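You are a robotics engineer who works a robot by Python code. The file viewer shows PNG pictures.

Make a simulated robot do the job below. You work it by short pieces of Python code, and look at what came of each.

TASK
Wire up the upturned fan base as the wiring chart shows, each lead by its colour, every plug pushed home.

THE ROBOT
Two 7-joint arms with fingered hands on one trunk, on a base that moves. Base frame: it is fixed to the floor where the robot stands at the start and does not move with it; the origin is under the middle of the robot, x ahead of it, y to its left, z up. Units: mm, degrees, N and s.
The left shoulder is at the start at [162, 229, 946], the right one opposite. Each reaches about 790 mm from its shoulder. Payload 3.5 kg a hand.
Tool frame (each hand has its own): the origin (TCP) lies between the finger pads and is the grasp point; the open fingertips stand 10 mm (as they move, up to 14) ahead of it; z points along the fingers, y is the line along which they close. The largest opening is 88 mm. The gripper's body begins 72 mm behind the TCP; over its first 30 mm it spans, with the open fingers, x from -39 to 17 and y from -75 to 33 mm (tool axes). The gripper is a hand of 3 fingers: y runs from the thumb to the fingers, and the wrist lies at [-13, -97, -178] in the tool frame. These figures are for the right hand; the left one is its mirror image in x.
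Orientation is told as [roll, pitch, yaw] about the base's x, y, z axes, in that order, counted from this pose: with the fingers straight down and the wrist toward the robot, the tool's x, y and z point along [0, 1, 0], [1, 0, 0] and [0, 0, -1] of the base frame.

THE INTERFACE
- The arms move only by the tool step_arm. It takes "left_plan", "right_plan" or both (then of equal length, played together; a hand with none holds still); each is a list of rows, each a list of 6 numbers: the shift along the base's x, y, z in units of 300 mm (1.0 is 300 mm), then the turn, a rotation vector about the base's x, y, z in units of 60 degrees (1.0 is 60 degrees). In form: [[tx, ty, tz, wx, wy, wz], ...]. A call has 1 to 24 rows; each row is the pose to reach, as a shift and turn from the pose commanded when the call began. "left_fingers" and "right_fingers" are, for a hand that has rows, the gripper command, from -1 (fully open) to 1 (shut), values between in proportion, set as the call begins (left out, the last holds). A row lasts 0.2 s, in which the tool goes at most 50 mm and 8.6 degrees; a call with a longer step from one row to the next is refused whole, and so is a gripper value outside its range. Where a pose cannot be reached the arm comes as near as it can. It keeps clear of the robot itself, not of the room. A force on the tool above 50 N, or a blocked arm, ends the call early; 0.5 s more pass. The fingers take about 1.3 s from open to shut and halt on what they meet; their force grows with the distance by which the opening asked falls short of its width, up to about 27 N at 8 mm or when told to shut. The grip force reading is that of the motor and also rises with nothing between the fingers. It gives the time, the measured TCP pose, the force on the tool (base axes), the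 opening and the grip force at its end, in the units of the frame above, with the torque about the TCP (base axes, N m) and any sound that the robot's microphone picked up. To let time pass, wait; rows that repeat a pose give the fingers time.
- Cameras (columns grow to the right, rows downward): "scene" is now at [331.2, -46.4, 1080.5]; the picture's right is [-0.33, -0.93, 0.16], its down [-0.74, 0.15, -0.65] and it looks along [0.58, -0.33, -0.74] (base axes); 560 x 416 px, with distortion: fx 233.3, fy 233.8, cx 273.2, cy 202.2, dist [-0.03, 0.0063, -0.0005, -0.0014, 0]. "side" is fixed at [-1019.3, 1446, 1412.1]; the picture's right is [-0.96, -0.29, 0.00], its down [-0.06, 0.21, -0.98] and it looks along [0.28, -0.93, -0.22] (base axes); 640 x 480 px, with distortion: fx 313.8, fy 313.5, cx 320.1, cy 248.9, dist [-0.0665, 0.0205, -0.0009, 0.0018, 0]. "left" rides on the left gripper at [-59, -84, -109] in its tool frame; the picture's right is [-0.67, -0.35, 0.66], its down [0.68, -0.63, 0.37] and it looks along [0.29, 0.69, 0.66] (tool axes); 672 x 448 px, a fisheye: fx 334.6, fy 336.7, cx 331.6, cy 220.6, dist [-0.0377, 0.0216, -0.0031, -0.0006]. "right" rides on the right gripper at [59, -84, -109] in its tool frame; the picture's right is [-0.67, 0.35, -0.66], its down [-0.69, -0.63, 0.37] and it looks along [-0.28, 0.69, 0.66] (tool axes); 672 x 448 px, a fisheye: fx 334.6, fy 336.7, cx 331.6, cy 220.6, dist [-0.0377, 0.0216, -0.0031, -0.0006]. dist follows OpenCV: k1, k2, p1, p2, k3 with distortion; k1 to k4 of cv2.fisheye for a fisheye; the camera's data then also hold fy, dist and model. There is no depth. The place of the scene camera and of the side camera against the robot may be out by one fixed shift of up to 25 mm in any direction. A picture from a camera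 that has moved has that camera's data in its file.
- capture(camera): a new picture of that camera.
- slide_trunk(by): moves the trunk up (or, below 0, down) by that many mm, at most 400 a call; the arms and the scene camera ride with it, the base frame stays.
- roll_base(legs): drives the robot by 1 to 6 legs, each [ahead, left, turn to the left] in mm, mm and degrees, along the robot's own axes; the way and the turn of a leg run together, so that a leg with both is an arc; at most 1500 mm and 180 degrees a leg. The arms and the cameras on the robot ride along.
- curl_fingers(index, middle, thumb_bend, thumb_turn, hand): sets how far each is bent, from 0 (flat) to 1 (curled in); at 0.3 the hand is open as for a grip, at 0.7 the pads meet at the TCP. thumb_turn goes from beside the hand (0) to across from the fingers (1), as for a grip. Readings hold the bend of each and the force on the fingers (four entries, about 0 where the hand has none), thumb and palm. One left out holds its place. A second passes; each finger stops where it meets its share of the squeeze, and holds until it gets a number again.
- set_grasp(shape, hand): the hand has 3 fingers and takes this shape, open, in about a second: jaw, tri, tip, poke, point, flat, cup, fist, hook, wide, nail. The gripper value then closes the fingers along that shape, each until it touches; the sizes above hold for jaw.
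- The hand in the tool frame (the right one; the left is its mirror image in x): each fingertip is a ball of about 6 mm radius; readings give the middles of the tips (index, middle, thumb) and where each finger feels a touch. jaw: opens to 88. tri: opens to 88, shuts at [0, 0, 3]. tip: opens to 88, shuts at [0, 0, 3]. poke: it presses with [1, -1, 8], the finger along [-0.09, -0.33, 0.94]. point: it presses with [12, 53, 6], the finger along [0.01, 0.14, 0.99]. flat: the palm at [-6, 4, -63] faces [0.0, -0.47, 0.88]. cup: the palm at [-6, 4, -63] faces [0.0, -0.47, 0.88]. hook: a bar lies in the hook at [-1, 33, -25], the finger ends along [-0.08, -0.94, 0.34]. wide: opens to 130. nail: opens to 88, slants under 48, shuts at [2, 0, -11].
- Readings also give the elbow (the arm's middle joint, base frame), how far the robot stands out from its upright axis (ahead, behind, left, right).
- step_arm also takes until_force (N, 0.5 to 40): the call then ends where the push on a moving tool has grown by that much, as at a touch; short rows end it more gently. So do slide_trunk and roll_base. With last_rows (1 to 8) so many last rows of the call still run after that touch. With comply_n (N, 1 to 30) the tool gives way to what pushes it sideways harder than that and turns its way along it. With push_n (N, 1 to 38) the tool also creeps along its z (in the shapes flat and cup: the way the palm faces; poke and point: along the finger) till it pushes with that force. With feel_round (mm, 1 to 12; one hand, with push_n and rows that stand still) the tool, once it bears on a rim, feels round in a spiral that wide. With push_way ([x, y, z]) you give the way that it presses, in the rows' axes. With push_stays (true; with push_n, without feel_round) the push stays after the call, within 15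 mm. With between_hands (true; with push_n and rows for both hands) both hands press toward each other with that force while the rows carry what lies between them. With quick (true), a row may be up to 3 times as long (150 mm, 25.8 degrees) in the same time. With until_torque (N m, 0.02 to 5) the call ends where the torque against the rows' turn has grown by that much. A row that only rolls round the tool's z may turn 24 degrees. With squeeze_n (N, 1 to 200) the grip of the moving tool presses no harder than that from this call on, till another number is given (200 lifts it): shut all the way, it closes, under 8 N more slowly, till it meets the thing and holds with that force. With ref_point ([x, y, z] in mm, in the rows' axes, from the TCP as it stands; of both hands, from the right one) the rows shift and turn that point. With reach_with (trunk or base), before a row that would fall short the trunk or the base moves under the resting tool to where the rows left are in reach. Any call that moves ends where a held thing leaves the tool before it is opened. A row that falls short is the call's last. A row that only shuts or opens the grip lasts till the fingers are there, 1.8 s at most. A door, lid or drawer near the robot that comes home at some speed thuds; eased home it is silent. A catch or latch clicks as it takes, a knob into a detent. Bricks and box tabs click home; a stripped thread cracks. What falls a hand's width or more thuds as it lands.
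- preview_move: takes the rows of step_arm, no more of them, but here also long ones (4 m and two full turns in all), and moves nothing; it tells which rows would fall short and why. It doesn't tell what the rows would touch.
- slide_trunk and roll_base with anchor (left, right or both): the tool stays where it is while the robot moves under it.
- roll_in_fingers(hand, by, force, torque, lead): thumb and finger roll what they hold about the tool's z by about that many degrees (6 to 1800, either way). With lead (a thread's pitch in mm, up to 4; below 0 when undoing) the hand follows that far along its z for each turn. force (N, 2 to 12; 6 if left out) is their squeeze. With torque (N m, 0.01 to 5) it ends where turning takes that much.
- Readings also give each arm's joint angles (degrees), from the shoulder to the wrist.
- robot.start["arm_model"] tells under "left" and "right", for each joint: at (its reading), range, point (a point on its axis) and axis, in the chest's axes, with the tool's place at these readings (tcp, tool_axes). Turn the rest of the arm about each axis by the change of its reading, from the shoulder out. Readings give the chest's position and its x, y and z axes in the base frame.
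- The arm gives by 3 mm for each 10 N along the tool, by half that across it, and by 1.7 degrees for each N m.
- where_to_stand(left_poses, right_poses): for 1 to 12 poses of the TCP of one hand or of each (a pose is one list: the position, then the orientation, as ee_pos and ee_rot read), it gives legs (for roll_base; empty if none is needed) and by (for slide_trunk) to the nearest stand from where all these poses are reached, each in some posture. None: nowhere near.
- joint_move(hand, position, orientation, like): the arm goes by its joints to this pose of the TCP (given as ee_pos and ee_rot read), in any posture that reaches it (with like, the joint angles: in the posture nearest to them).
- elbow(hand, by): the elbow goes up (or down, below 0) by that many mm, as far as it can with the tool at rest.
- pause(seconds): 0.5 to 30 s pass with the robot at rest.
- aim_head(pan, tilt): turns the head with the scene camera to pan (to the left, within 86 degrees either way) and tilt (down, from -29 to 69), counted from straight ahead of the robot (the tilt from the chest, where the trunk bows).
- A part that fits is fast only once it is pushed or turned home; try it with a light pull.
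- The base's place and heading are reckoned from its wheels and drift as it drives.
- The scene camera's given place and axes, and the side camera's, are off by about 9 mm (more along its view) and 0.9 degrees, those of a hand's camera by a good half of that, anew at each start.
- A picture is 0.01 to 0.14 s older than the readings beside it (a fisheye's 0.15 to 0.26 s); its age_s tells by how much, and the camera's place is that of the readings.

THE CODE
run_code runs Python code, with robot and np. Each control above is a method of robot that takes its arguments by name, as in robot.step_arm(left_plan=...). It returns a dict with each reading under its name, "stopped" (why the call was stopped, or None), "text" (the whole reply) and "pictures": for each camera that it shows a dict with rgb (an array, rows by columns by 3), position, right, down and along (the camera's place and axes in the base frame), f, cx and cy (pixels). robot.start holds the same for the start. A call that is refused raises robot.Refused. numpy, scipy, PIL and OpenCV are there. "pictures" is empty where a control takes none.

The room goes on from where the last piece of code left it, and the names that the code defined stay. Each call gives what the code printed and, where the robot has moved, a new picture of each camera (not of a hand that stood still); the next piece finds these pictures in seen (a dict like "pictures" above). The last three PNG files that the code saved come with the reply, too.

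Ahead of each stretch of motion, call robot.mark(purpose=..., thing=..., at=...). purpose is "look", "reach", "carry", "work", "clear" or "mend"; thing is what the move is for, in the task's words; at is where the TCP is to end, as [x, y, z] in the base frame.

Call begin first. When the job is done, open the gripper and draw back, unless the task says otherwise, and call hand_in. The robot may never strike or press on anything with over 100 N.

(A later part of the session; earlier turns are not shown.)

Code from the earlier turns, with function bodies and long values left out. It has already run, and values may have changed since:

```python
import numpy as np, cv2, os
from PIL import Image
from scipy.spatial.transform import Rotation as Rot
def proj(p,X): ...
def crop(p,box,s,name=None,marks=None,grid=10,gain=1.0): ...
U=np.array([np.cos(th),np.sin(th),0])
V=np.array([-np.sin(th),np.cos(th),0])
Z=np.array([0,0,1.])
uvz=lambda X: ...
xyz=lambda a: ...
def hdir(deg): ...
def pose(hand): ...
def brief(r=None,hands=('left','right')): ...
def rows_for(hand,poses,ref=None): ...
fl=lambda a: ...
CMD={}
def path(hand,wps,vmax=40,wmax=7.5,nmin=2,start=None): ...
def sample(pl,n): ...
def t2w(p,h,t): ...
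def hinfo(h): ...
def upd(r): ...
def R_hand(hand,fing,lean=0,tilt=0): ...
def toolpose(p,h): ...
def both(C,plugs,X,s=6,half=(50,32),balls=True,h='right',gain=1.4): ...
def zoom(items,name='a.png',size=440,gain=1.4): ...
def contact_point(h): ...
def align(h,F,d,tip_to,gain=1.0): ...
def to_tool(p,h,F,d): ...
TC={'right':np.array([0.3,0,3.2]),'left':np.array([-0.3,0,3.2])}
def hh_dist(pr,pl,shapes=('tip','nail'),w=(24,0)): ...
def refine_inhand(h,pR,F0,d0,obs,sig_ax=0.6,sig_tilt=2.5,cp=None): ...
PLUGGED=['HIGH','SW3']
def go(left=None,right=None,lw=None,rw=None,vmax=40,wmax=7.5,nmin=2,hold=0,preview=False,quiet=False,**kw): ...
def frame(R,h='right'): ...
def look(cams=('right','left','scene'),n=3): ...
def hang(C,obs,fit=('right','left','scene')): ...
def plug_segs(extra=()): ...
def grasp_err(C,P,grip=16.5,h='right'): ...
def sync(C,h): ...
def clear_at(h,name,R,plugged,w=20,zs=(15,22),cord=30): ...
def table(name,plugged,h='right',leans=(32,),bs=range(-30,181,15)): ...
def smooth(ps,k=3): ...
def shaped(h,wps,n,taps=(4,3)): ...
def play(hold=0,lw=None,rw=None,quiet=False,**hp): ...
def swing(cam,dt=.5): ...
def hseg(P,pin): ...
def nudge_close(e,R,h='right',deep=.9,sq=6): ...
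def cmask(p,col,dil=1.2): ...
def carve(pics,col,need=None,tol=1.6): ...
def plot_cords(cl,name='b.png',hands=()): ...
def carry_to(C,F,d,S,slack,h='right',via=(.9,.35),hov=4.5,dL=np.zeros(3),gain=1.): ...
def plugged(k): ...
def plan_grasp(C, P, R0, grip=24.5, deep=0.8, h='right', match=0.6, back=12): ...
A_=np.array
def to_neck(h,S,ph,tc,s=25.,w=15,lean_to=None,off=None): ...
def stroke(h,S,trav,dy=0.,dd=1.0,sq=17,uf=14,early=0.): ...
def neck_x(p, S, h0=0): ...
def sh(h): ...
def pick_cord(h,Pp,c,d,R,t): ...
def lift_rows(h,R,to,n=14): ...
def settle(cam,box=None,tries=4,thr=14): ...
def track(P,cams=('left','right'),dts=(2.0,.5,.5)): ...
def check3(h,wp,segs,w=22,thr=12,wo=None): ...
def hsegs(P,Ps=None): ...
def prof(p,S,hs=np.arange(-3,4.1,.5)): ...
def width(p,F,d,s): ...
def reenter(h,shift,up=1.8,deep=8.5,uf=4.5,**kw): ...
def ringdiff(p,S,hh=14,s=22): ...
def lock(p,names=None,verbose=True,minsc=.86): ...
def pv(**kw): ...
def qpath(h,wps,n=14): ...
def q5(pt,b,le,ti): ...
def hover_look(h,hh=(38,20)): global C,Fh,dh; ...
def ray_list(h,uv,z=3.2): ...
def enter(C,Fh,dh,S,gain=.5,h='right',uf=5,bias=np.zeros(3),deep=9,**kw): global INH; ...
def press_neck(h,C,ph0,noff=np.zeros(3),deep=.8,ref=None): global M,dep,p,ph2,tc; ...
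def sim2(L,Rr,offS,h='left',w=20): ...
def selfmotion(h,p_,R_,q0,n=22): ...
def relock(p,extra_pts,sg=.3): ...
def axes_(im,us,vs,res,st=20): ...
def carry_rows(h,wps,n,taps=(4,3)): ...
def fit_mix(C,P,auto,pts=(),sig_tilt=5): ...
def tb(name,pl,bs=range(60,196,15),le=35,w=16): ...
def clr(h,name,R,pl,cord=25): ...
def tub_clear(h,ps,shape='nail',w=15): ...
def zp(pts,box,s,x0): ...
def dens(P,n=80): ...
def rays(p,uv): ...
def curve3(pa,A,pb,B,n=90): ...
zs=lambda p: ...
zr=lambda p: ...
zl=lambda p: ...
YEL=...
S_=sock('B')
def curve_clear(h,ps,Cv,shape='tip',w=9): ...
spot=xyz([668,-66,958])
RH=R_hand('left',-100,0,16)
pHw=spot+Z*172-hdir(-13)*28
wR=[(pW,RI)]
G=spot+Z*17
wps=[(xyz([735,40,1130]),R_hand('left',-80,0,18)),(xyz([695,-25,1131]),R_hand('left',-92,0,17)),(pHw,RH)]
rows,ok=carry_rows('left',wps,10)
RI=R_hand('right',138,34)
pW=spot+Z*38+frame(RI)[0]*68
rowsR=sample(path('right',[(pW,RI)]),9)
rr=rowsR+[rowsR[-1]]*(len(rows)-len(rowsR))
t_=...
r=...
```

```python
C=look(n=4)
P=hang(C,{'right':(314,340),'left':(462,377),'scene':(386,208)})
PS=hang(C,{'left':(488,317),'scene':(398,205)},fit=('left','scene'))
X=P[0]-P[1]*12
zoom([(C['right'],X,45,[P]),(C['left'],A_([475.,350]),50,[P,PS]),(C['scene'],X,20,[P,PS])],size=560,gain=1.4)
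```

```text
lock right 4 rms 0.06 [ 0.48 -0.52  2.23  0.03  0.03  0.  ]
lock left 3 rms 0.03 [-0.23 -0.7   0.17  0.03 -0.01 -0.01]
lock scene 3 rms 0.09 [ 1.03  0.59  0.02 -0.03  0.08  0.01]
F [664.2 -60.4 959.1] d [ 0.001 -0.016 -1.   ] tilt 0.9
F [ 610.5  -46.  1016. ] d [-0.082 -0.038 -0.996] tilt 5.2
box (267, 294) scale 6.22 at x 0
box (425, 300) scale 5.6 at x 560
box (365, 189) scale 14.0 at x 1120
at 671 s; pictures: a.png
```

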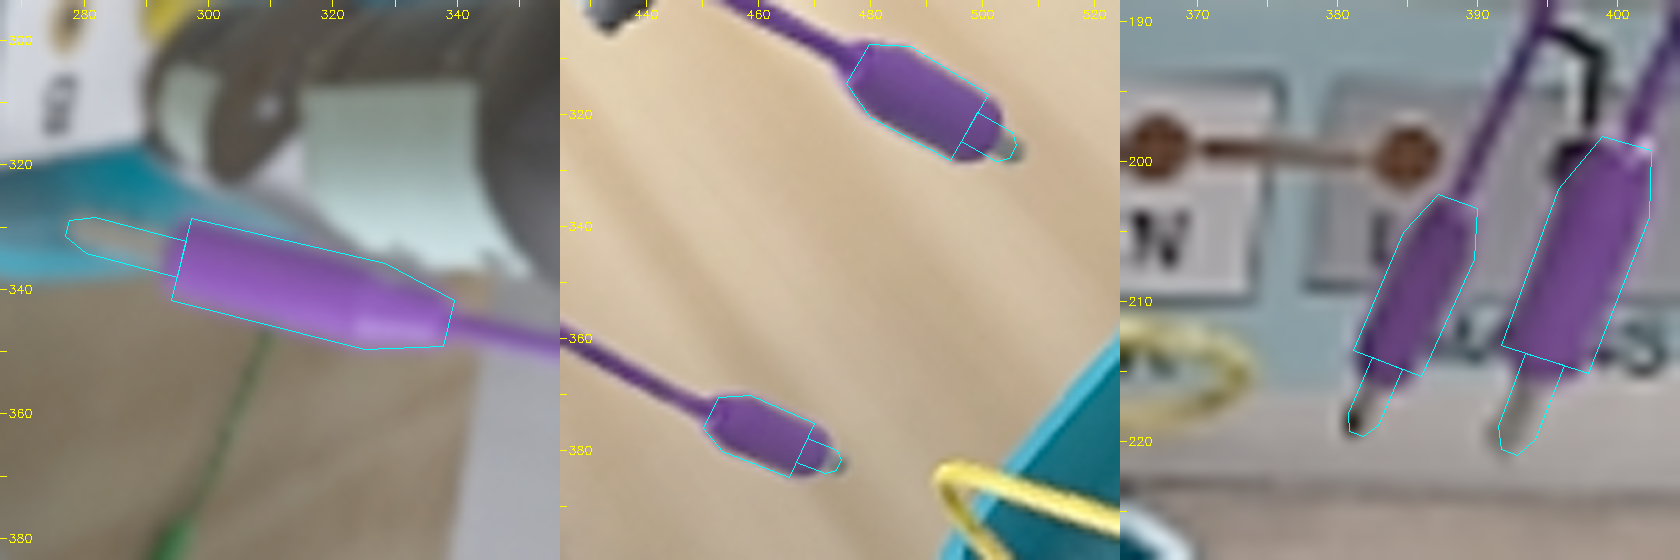

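```python
G,RG,wp=plan_grasp(C,P,R_hand('right',141,34),grip=17,deep=.7,h='right')
segs=plug_segs()+[('short',PS[0]+PS[1]*14,PS[0]-PS[1]*70,4.5)]
check3('right',wp,segs,w=21,thr=25); print(curve_clear('right',wp[-1],YEL,w=21))
t_=pv(right=wp); print(t_); assert 'every row' in t_
robot.mark(purpose='reach',thing='first plug of the purple lead',at=fl(wp[-1][0]))
r=go(right=wp,vmax=18,hold=3,rw=21)
C=look(n=4)
e=grasp_err(C,P,17,'right')
both(C,[P],G)
```

```text
in-hand lean 34.6 ytilt -0.3
hands 35.7 ('wrist', 'md0')
  short 4.0 ('ix0', 11) end 6.3
(8.2, 'ix1')
every row is in reach
right uvz [664.8 -61.2 978.4] rot [-33.6, 0.5, 118.1] F [ 0.4  0.4 -0.4] w 19.3 gf 0.1 q [  61.   53.  -22.   90.  151. -115.  -68.] el [ 448. -316. 1023.]
lock right 4 rms 0.07 [ 0.39 -2.2   0.92  0.08  0.02 -0.02]
lock left 3 rms 0.03 [-0.33 -0.77  0.14  0.03 -0.01 -0.01]
lock scene 3 rms 0.10 [ 0.93  0.73 -0.12 -0.04  0.08  0.03]
err lean 1.2 fingers -0.1 up -1.5 tips [0.2 0.3 3. ]
at 673 s; pictures: scene, right, side, a.png
```

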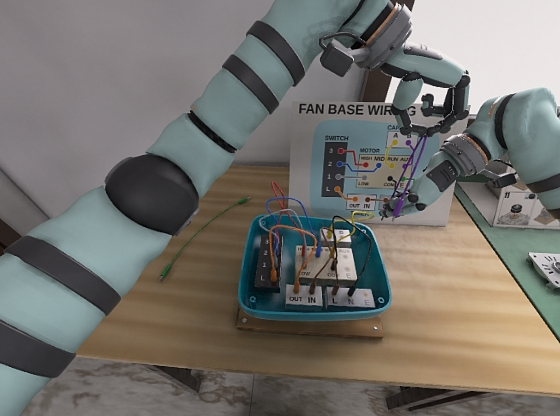

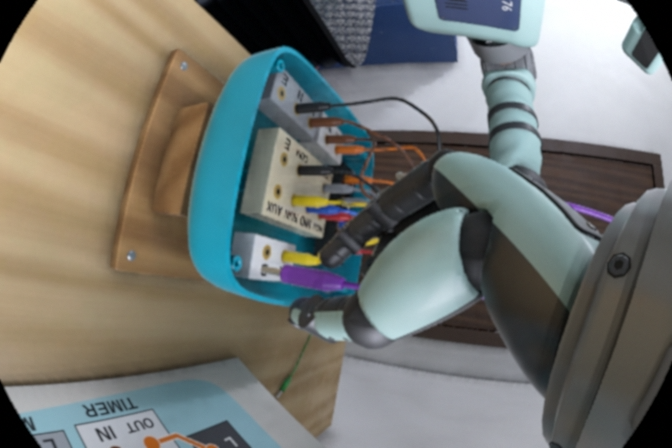

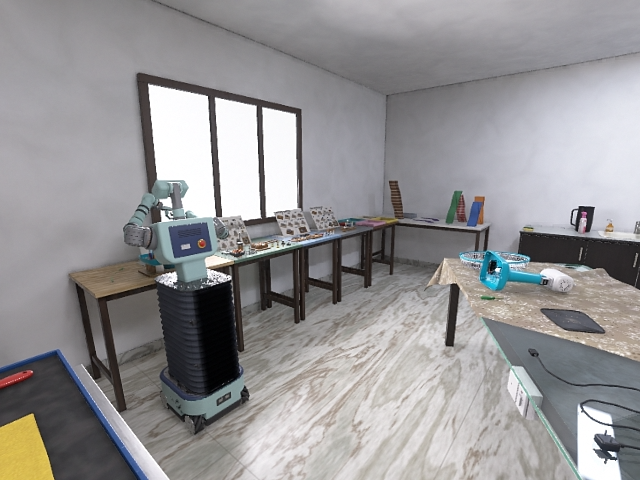

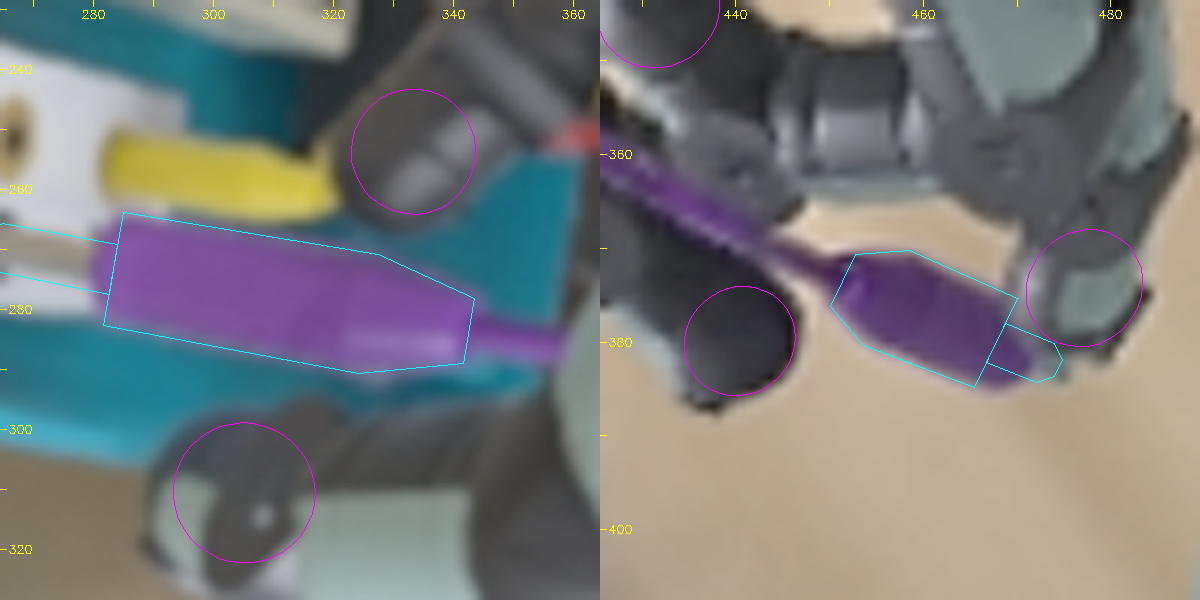

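```python
nudge_close(e,RG,'right',deep=.8)
C=look(n=5); brief(hands=['right'])
X=G-Z*14
zoom([(C['right'],X,45,[P]),(C['left'],X,25,[P]),(C['scene'],X,16,[P])],size=560,gain=1.4)
```

```text
{'grip_width': 2.6, 'grip_force': 5.7, 'finger forces': [6.4, 0.1, 0.0, 0.1, 6.3, 0.0], 'fingertips': [[1.2, 9.2, 4.1], [-7.2, -3.1, -43.3], [-0.5, -7.6, 2.9]], 'touch': [[0.8, 6.0, 3.7], None, [0.9, -3.2, 3.2]]}
lock right 4 rms 0.03 [ 0.66 -0.42  0.39  0.02  0.03 -0.03]
lock left 3 rms 0.03 [-0.29 -0.72  0.14  0.03 -0.01 -0.01]
lock scene 3 rms 0.08 [ 0.92  0.69 -0.32 -0.04  0.08  0.02]
right uvz [666.  -63.2 977.5] rot [-33.6, 0.5, 118.1] F [0.9 0.5 0.3] w 2.6 gf 5.7 q [  61.   53.  -22.   90.  151. -115.  -68.] el [ 449. -313. 1022.]
box (248, 229) scale 6.22 at x 0
box (441, 354) scale 11.2 at x 560
box (368, 197) scale 17.5 at x 1120
at 675 s; pictures: scene, right, side, a.png
```

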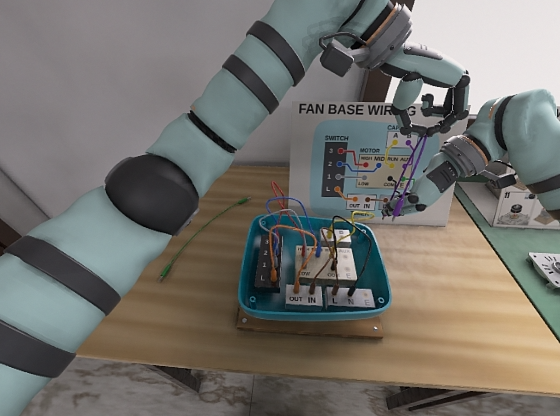

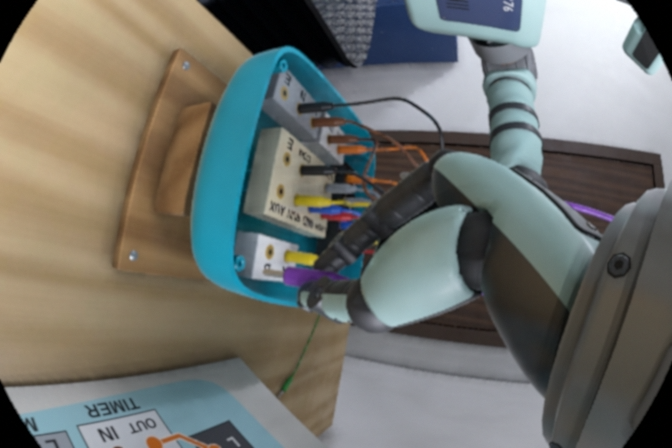

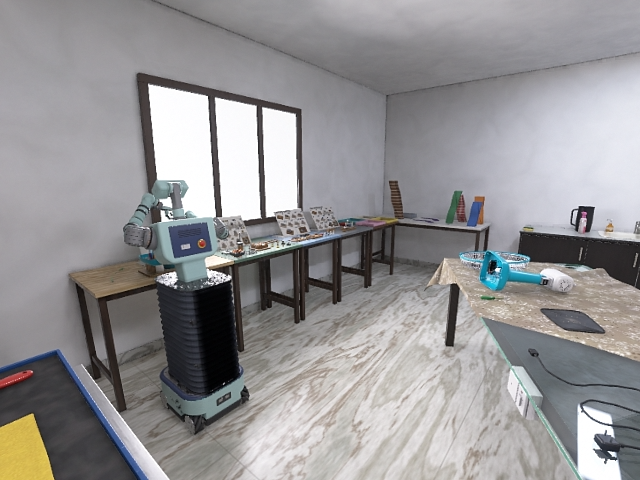

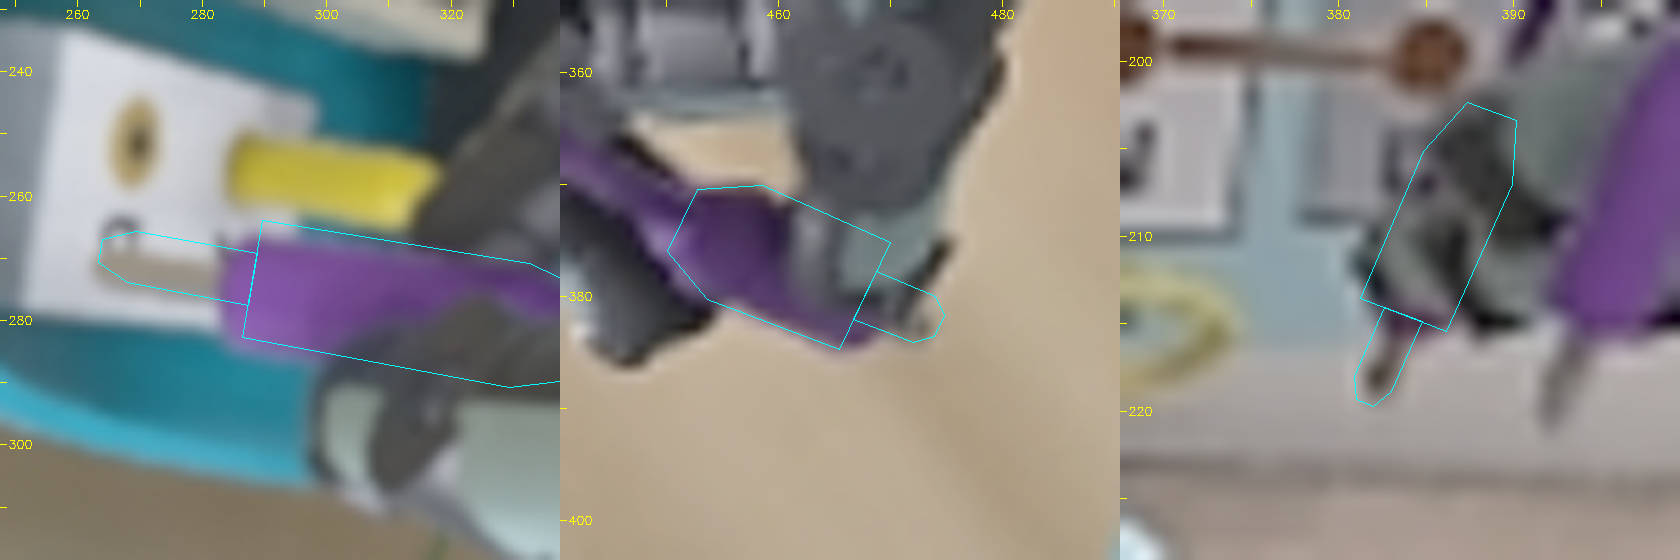

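```python
obs=[(C['right'],-13.6,np.array([263.4,271.0]),.7),(C['right'],-4,np.array([279,273.6]),.6,True),(C['right'],2,np.array([291,276.3]),.9),
     (C['left'],-13.6,np.array([472.6,383]),1.),(C['scene'],-13.6,np.array([382.2,218.6]),.6)]
F,d=refine_inhand('right',C['right'],P[0],P[1],obs,sig_ax=1.,sig_tilt=4)
INH=to_tool(C['right'],'right',F,d); print(INH)
pL,RL=CMD.get('left') or pose('left'); offS=RL.T@(PS[0]-pL)
wpR,wpL=carry_to(C,F,d,S_,26,h='right',gain=.8,dL=xyz([-4,-8,0]),hov=4.)
p0=CMD['right'][0]; pt,Rt=wpR[-1]; mv=uvz(pt-p0); print(mv)
wR=[(p0+xyz([-1,6,-24]),Rt),(p0+xyz([-5,30,mv[2]+3]),Rt),(pt,Rt)]
eL=wpL[-1][0]-pL
wL=[(pL+xyz([-2,4,-28]),RL),(pL+xyz([-8,26,mv[2]-8]),RL),(pL+eL,RL)]
n=10; sR,sL=sample(path('right',wR),n),sample(path('left',wL),n)
sim2(sL,sR,offS,'right',w=9)
for a in sR: print(uvz(a[0]+a[1]@(INH[0]+14*INH[1])).round(),curve_clear('right',a,YEL),tub_clear('right',a,'tip',9))
print(pv(right=wR,left=wL))
```

```text
chi2 1.8 tip [665.27 -61.52 945.19] sd [0.27 0.58 0.37] d [ 0.015 -0.054 -0.998] tilt 3.2 grip at 16.2
(array([ 9.84481989, -0.18911956, 16.55892024]), array([ 0.58302334, -0.03800418,  0.81156606]))
move [-12.3  68.3 -39.6] strand now 154 seated 146
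 hands (np.float64(21.4), 'wrist', 'md0') [('A', 12.7, 'ix2')]
 hands (np.float64(33.1), 'wrist', 'md0') [('A', 10.8, 'ix2'), ('RUN', 10.5, 'ix0')]
[-12.28095948  68.32005432 -39.5897538 ]
[664. -61. 975.] [ 610.  -45. 1012.] hh 37.0 short (np.float64(9.1), 'palm') []
[664. -58. 965.] [ 609.  -44. 1001.] hh 38.1 short (np.float64(9.4), 'palm') []
[662. -51. 958.] [608. -39. 992.] hh 38.3 short (np.float64(9.3), 'palm') []
[661. -44. 951.] [606. -33. 983.] hh 36.0 short (np.float64(8.7), 'palm') []
[660. -36. 947.] [604. -26. 975.] hh 33.5 short (np.float64(8.3), 'palm') []
[658. -27. 943.] [602. -18. 969.] hh 30.8 short (np.float64(8.1), 'palm') []
[656. -17. 941.] [600.  -8. 963.] hh 28.0 short (np.float64(7.9), 'palm') []
[654.  -7. 940.] [597.   1. 957.] hh 25.1 short (np.float64(7.8), 'palm') []
[653.   4. 939.] [595.  11. 952.] hh 22.3 short (np.float64(7.7), 'palm') []
[652.   7. 939.] [594.  14. 950.] hh 21.4 short (np.float64(7.7), 'palm') []
[665. -60. 942.] (10.0, 'ix1') (np.float64(53.5), 'ix2')
[664. -57. 932.] (5.5, 'md0') (np.float64(43.6), 'th2')
[663. -50. 925.] (0.0, 'md0') (np.float64(36.3), 'th2')
[662. -43. 918.] (-2.2, 'md1') (np.float64(29.7), 'th2')
[661. -35. 913.] (-5.9, 'md1') (np.float64(24.9), 'th2')
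[659. -26. 910.] (-6.0, 'md1') (np.float64(21.8), 'th2')
[657. -16. 908.] (-5.5, 'palm') (np.float64(19.6), 'th2')
[655.  -5. 907.] (-8.6, 'palm') (np.float64(18.2), 'th2')
[653.   5. 906.] (-10.7, 'palm') (np.float64(17.4), 'th2')
[653.   8. 906.] (-12.5, 'palm') (np.float64(17.1), 'th2')
every row is in reach
at 675 s; pictures: scene, side
```

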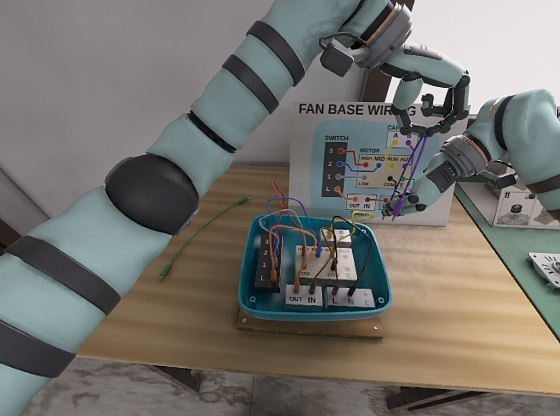

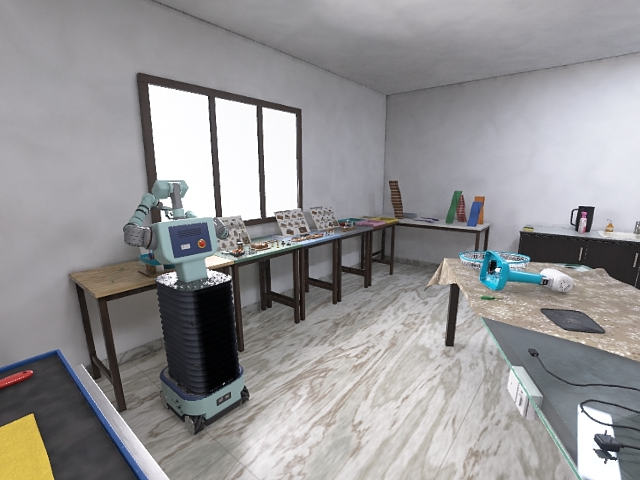

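```python
robot.mark(purpose='carry',thing='first plug of the purple lead to socket B',at=fl(pt))
r=go(right=wR,left=wL,vmax=13,hold=4)
hinfo('right')
hover_look('right')
```

```text
left uvz [ 626.5    4.4 1064.7] rot [0.2, -15.9, -123.4] F [-0.6 -0.6  0.7] w 0.1 gf 4.9 q [ 84.  18. -29.  81. 122. -99.   0.] el [ 526.  339. 1051.]
right uvz [652.9   4.  937.9] rot [-35.2, -1.6, 118.1] F [-0.3 -0.   0.5] w 1.5 gf 5.6 q [  56.   43.  -23.   94.  139. -108.  -67.] el [ 454. -277.  974.]
{'grip_width': 1.5, 'grip_force': 5.6, 'finger forces': [6.5, 0.0, 0.1, 0.0, 6.5, 0.1], 'fingertips': [[2.3, 8.7, 3.5], [-7.3, -2.0, -48.5], [-1.4, -7.1, 2.7]], 'touch': [[0.6, 5.6, 3.6], None, [0.3, -2.9, 2.9]]}
lock right 4 rms 0.05 [ 0.67 -1.17 -0.03  0.05  0.02 -0.  ]
lock left 1 rms 0.02 [ 0.27  0.55 -0.46 -0.02  0.02  0.02]
lock scene 3 rms 0.16 [ 0.53  0.46 -0.46 -0.01  0.06  0.03]
tip [-0.7 -1.3  3.7] hole px {'right': array([257.6, 271.5]), 'left': array([465.2, 388.2]), 'scene': array([341.6, 237.8])}
box (245, 236) scale 6.84 at x 0
box (439, 364) scale 13.0 at x 520
box (329, 221) scale 18.57 at x 1040
at 679 s; pictures: scene, right, left, side, a.png
```

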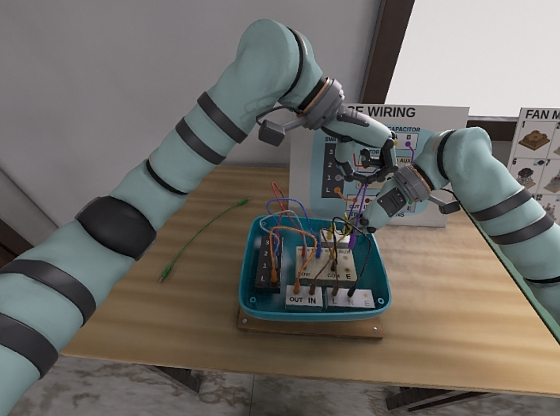

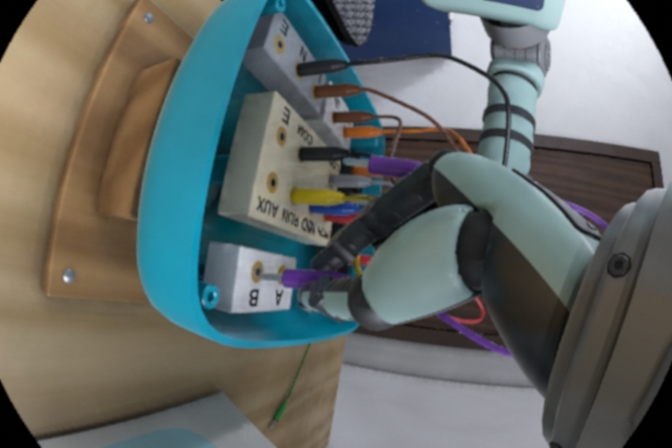

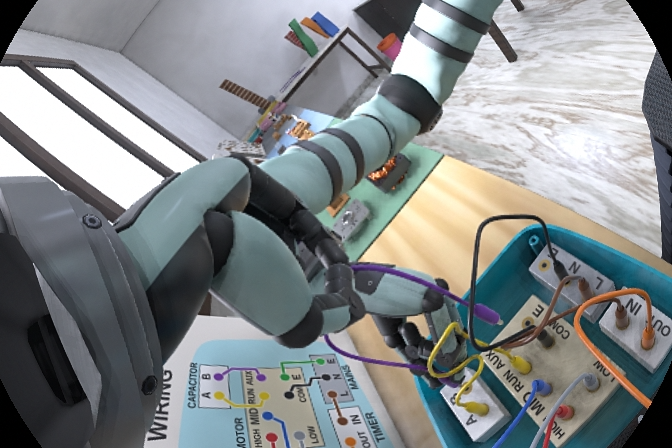

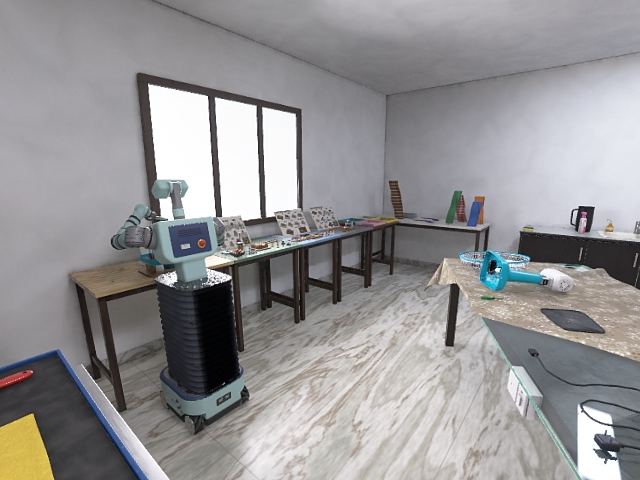

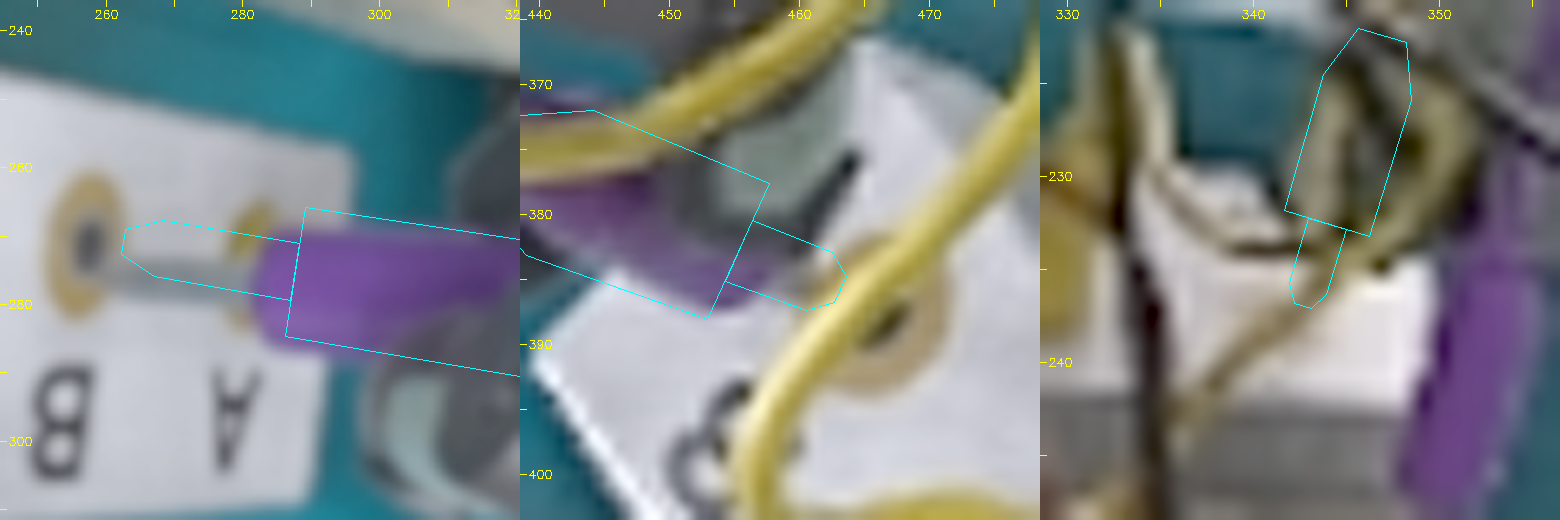

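```python
C=look(n=8)
zoom([(C['right'],A_([285.,275]),36,[]),(C['left'],A_([445.,378]),32,[]),(C['scene'],A_([343.,232]),12,[])],size=640,gain=1.4)
print(proj(C['left'],S_),C['left']['det'])
```

```text
lock right 4 rms 0.04 [ 0.72 -1.19  0.01  0.04  0.02  0.01]
lock left 1 rms 0.02 [ 0.27  0.54 -0.46 -0.02  0.02  0.02]
lock scene 3 rms 0.16 [ 0.53  0.46 -0.49 -0.01  0.06  0.03]
box (249, 239) scale 8.89 at x 0
box (413, 346) scale 10.0 at x 640
box (331, 220) scale 26.67 at x 1280
[465.23542342 388.16050011] {'E': array([543.81053469, 264.86598087])}
at 679 s; pictures: a.png
```

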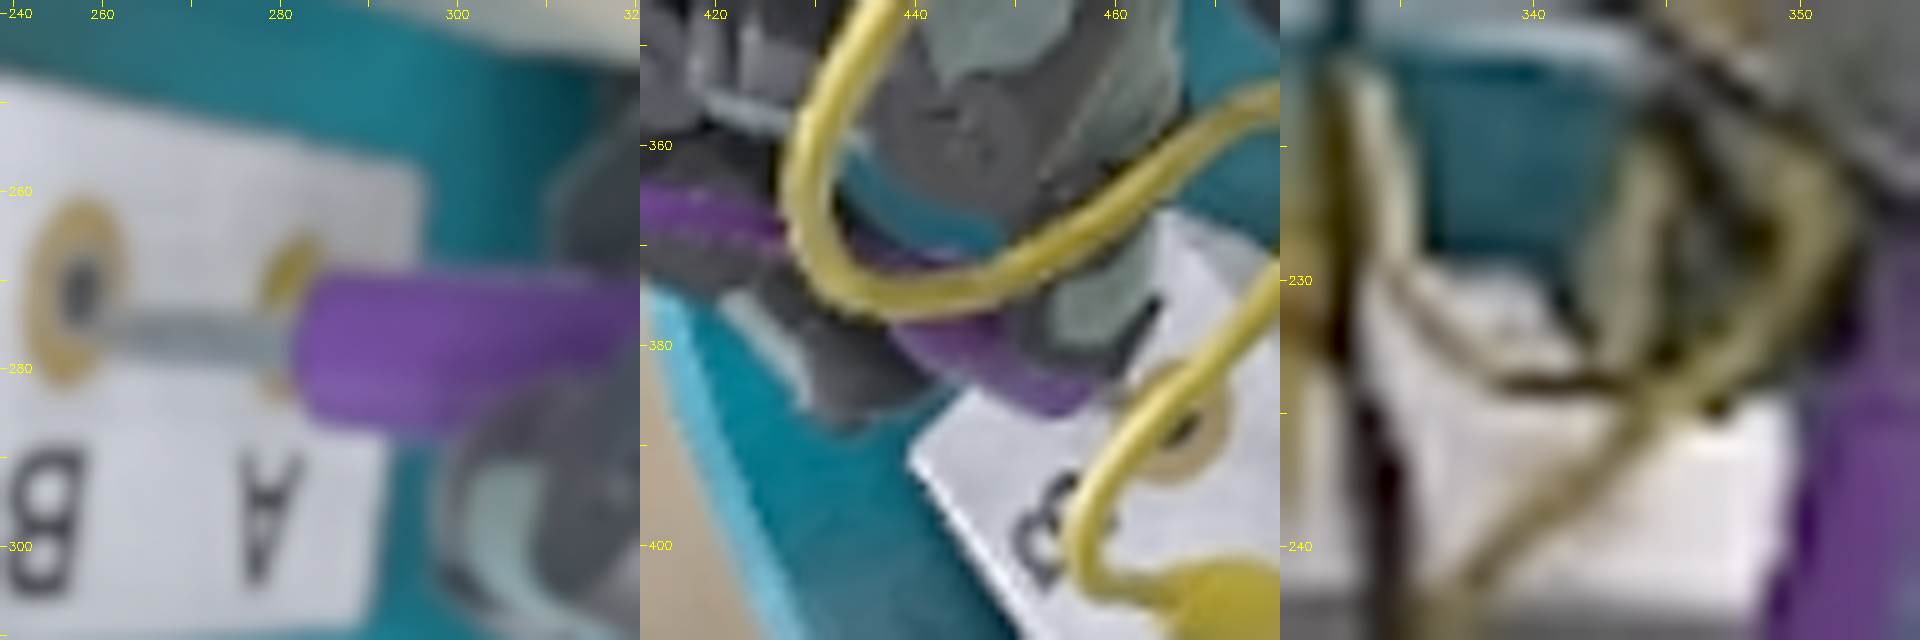

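```python
Fh,dh=t2w(C['right'],'right',INH[0]),toolpose(C['right'],'right')[1]@INH[1]
obs=[(C['right'],-13.6,np.array([259.3,275.8]),.8),(C['right'],-5,np.array([275,277.1]),.4,True),(C['right'],2,np.array([288,278.1]),.9),(C['right'],8,np.array([299,278.8]),.6,True),
     (C['left'],-5,np.array([459.5,384.8]),.6,True),(C['left'],3,np.array([452.7,380.6]),.8,True),(C['left'],10,np.array([447.7,377.9]),.8,True),(C['left'],33,np.array([430,370.5]),1.2,True)]
F,d=refine_inhand('right',C['right'],Fh,dh,obs,sig_ax=1.2,sig_tilt=6)
print(uvz(F+14*d-S_).round(2))
zoom([(C['right'],F,38,[(F,d)]),(C['left'],F+Z*8,28,[(F,d)]),(C['scene'],F,12,[(F,d)])],size=600,gain=1.4)
ray_list('right',np.array([259.3,275.8]),z=2.5)
```

```text
chi2 9.4 tip [654.4    2.87 905.54] sd [0.23 0.96 0.49] d [ 0.095 -0.113 -0.989] tilt 8.5 grip at 16.7
[ 1.82 -5.36  3.93]
box (246, 239) scale 7.89 at x 0
box (419, 351) scale 10.71 at x 600
box (333, 220) scale 25.0 at x 1200
-3 [ 1.8 -4.3  4.1] [458.8 385.3] [344.1 235.9]
-2 [ 1.8 -3.5  3.6] [459.6 386.1] [343.6 236. ]
-1 [ 1.9 -2.6  3. ] [460.4 386.9] [343.1 236.2]
0 [ 1.9 -1.8  2.5] [461.1 387.8] [342.6 236.3]
1 [ 1.9 -0.9  2. ] [461.9 388.6] [342.1 236.4]
2 [ 2.  -0.1  1.4] [462.7 389.4] [341.7 236.5]
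at 679 s; pictures: a.png
```

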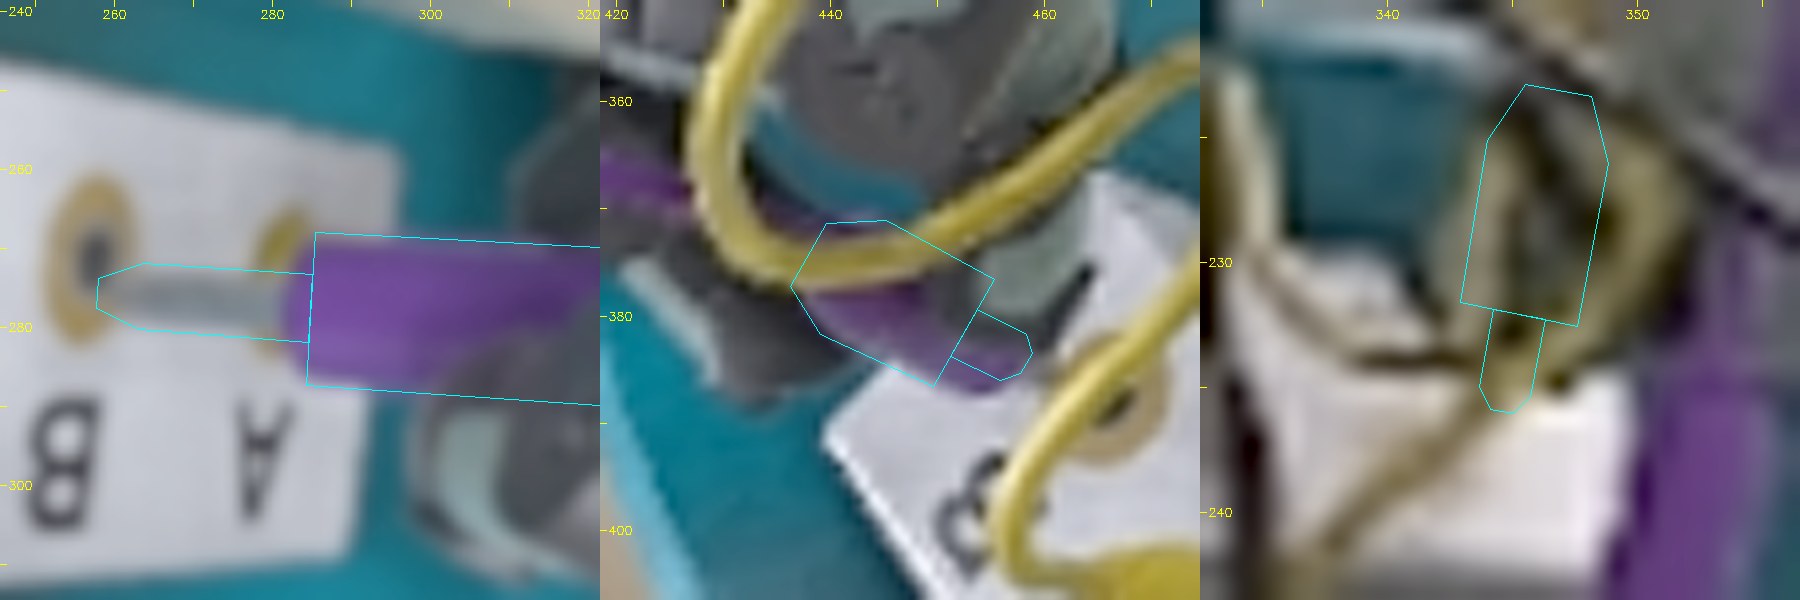

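```python
def cand_view(Cr,Cl,F,d,ts,box,s=16,gain=1.3,cp=None):
    cw=t2w(Cr,'right',contact_point('right')); cw=F+d*((cw-F)@d)
    v=F+14*d-Cr['position']; v/=np.linalg.norm(v); ims=[]; out=[]
    for t in ts:
        tip=F+14*d+v*t; dd=tip-cw; dd/=np.linalg.norm(dd); FF=tip-14*dd; out.append((FF,dd))
        im=crop(Cl,box,s,gain=gain,grid=5); a=np.cross(dd,[1,0,0]); a/=np.linalg.norm(a); b=np.cross(dd,a); th=np.linspace(0,2*np.pi,40)
        tp=lambda X:((proj(Cl,X)-box[:2]+.5)*s).astype(np.int32)
        for cen,r_,col in ((FF,4.5,(0,255,255)),(FF-dd*22,4.5,(0,200,0)),(FF+dd*12,2,(255,0,0)),(S_,5.5,(255,255,255))):
            aa,bb=(a,b) if cen is not S_ else (U,V)
            cv2.polylines(im,[tp(cen+r_*(np.outer(np.cos(th),aa)+np.outer(np.sin(th),bb)))],True,col,1)
        cv2.putText(im,str(uvz(tip-S_).round(1)),(10,im.shape[0]-10),0,.6,(255,0,0),2); ims.append(im)
    Image.fromarray(np.hstack(ims)).save('a.png'); return out
cands=cand_view(C['right'],C['left'],F,d,(0,2,4),np.array([434,366,474,398]))
```

```text
at 679 s; pictures: a.png
```

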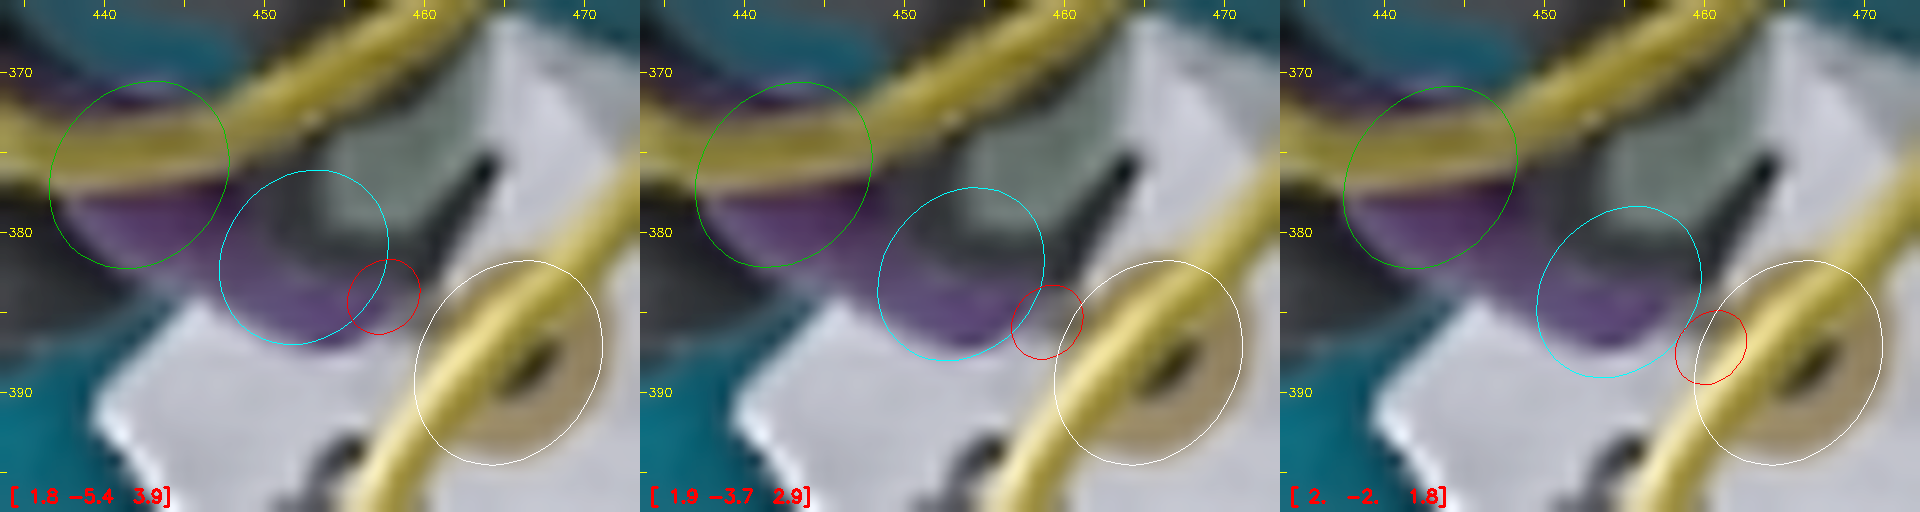

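```python
F,d=cand_view(C['right'],C['left'],F,d,(1.0,),np.array([434,366,474,398]))[0]
INH=to_tool(C['right'],'right',F,d); sync(C,'right'); pt,Rt=align('right',F,d,S_+Z*3.2,.7)
print(uvz(pt-CMD['right'][0]).round(1),np.degrees(Rot.from_matrix(Rt@CMD['right'][1].T).magnitude()),hh_dist((pt,Rt),CMD['left'],('tip','nail'),(9,0)))
t_=pv(right=[(pt,Rt)]); print(t_); assert 'every row' in t_
r=go(right=[(pt,Rt)],vmax=3,wmax=2.5,hold=3); hinfo('right')
hover_look('right',(38,24))
```

```text
[0.4 2.5 0. ] 5.089795546050767 (np.float64(31.4), 'wrist', 'md0')
every row is in reach
right uvz [654.    7.6 936.8] rot [-35.6, -6.7, 118.1] F [0.5 0.6 0.4] w 1.5 gf 6.1 q [  56.   42.  -22.   91.  142. -108.  -68.] el [ 455. -275.  973.]
{'grip_width': 1.5, 'grip_force': 6.1, 'finger forces': [6.4, 0.0, 0.1, 0.0, 6.4, 0.1], 'fingertips': [[2.3, 8.7, 3.5], [-7.3, -2.0, -48.5], [-1.4, -7.1, 2.7]], 'touch': [[0.3, 6.0, 4.3], None, [-0.2, -3.3, 2.5]]}
lock right 4 rms 0.07 [ 0.6  -1.1   0.24  0.01  0.01  0.03]
lock left 1 rms 0.02 [ 0.31  0.51 -0.49 -0.02  0.03  0.02]
lock scene 3 rms 0.11 [ 0.56  0.43 -0.75 -0.03  0.05  0.  ]
tip [1.  0.4 3.8] hole px {'right': array([250.9, 272.7]), 'left': array([465.2, 388.1]), 'scene': array([341.7, 237.8])}
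box (242, 239) scale 6.84 at x 0
box (435, 363) scale 10.83 at x 520
box (328, 220) scale 18.57 at x 1040
at 680 s; pictures: scene, right, side, a.png
```

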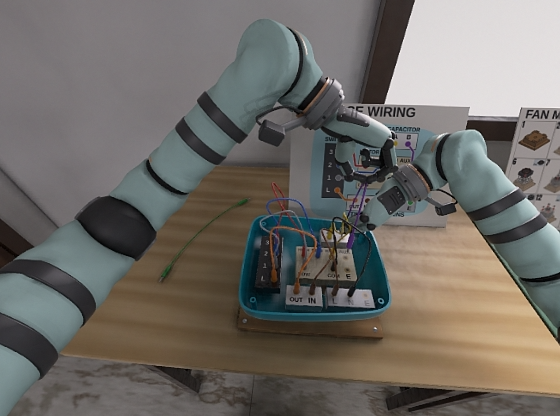

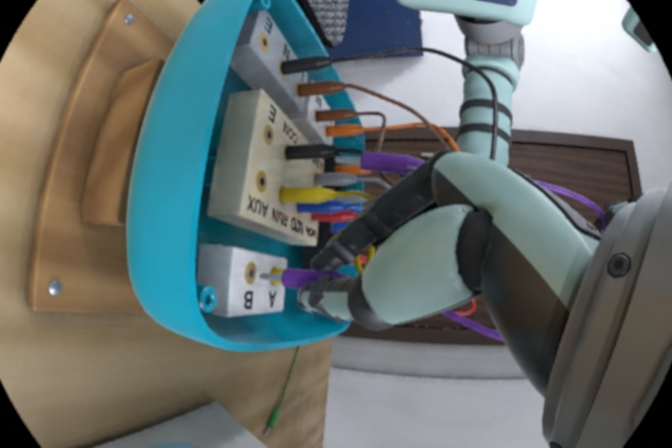

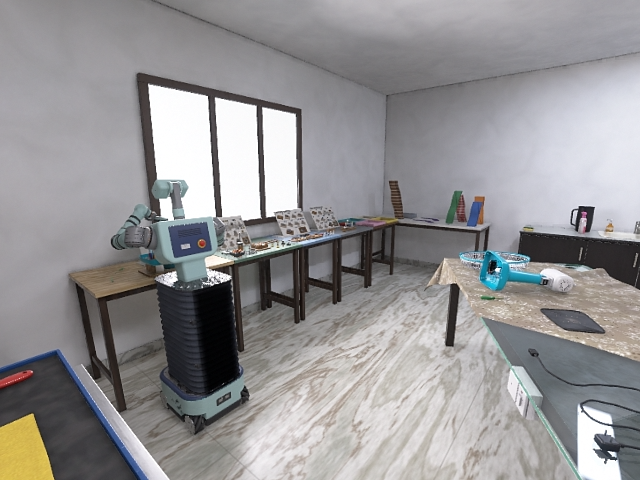

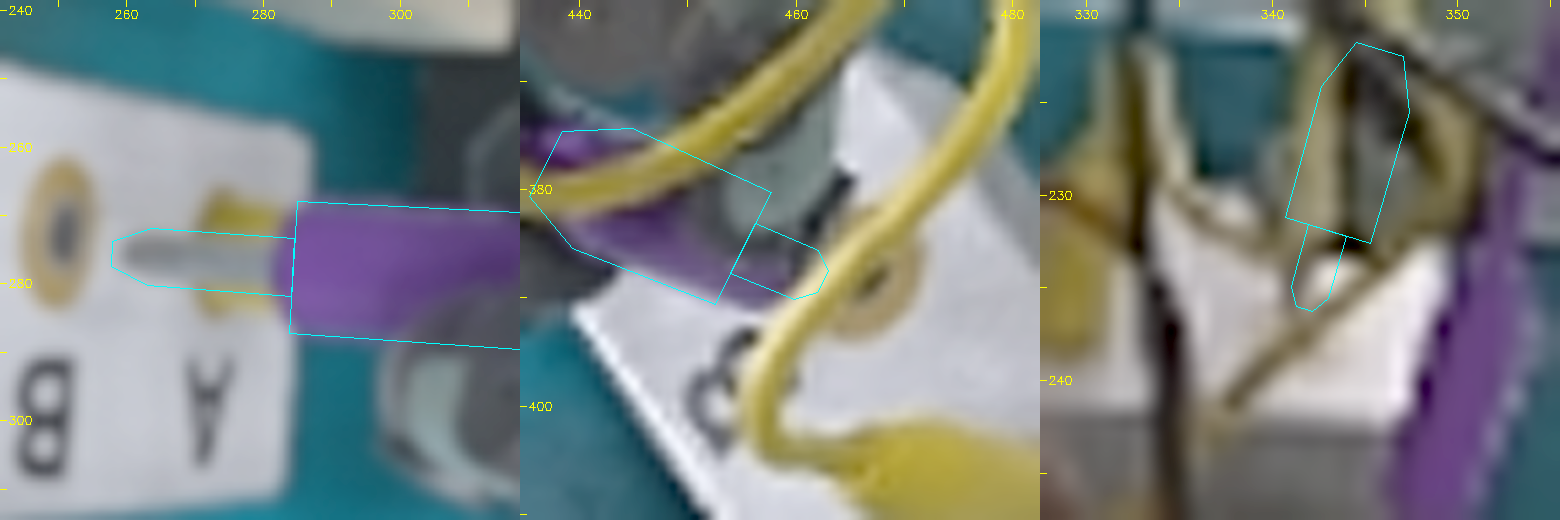

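```python
obs=[(C['right'],-13.6,np.array([259.2,275.6]),.7),(C['right'],-7,np.array([270,276.4]),.4,True),(C['right'],2,np.array([288,278.0]),.9)]
F,d=refine_inhand('right',C['right'],Fh,dh,obs,sig_ax=.6,sig_tilt=1.5); print(uvz(F+14*d-S_).round(2))
cands=cand_view(C['right'],C['left'],F,d,(-1.5,0,1.5),np.array([434,369,474,401]),gain=1.6)
```

```text
chi2 0.8 tip [653.55   9.56 905.18] sd [0.2  0.87 0.42] d [ 0.03  -0.022 -0.999] tilt 2.1 grip at 17.3
[0.97 1.33 3.57]
at 680 s; pictures: a.png
```

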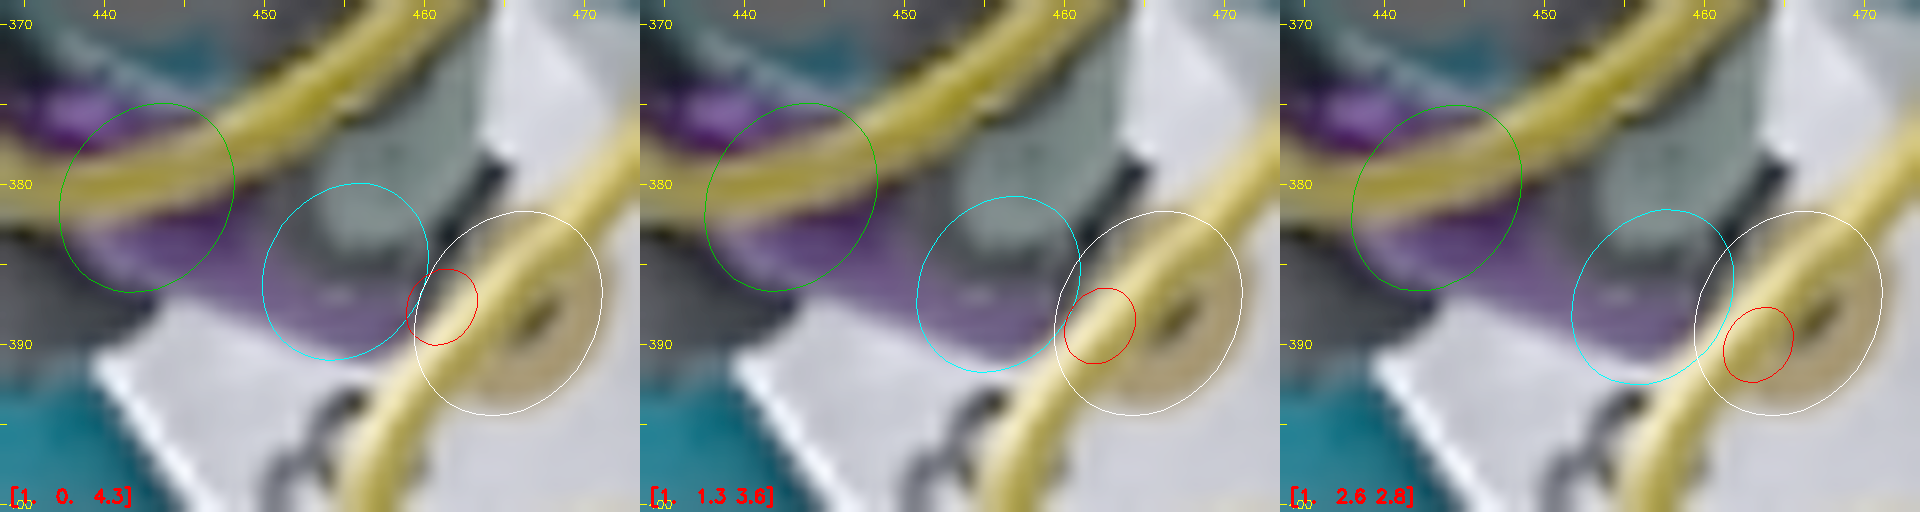

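```python
F,d=cand_view(C['right'],C['left'],F,d,(-.6,),np.array([434,369,474,401]))[0]
robot.mark(purpose='work',thing='push the purple plug into socket B',at=fl(pose('right')[0]-Z*13))
p,dep,M,ph,tc=enter(C,F,d,S_,h='right',gain=.3,uf=4.5,deep=9.5)
zoom([(p,S_+Z*12,45,[(S_+Z*(ph or 5),-Z)]),(p,S_+Z*3,22,[])],size=600)
```

```text
STOPPED: stopped in row 9 (right hand): the force on the tool changed by as much as was asked; the commanded pose now lies on the row's line, as far along as the tool got
right uvz [651.7   5.9 924.6] rot [-35.6, -7.4, 118.1] F [0.6 0.1 1.8] w 1.5 gf 6.1 q [  55.   42.  -22.   91.  142. -108.  -69.] el [ 447. -275.  965.]
{'grip_width': 1.5, 'grip_force': 6.1, 'finger forces': [6.4, 0.1, 0.0, 0.0, 7.0, 0.0], 'fingertips': [[2.3, 8.7, 3.5], [-7.3, -2.0, -48.5], [-1.4, -7.1, 2.7]], 'touch': [[1.3, 6.2, 3.6], None, [0.7, -3.1, 3.1]]}
   depth 8.3 ph 7.2 TC deep 0.0 y 1.2 | tips deep -0.1 y 2.0 z 22.7 dz 0.7 | F deep 0.4 y -0.5 | M deep 3 y 3
box (251, 236) scale 6.67 at x 0
box (257, 257) scale 13.64 at x 600
at 682 s; pictures: scene, right, side, a.png
```

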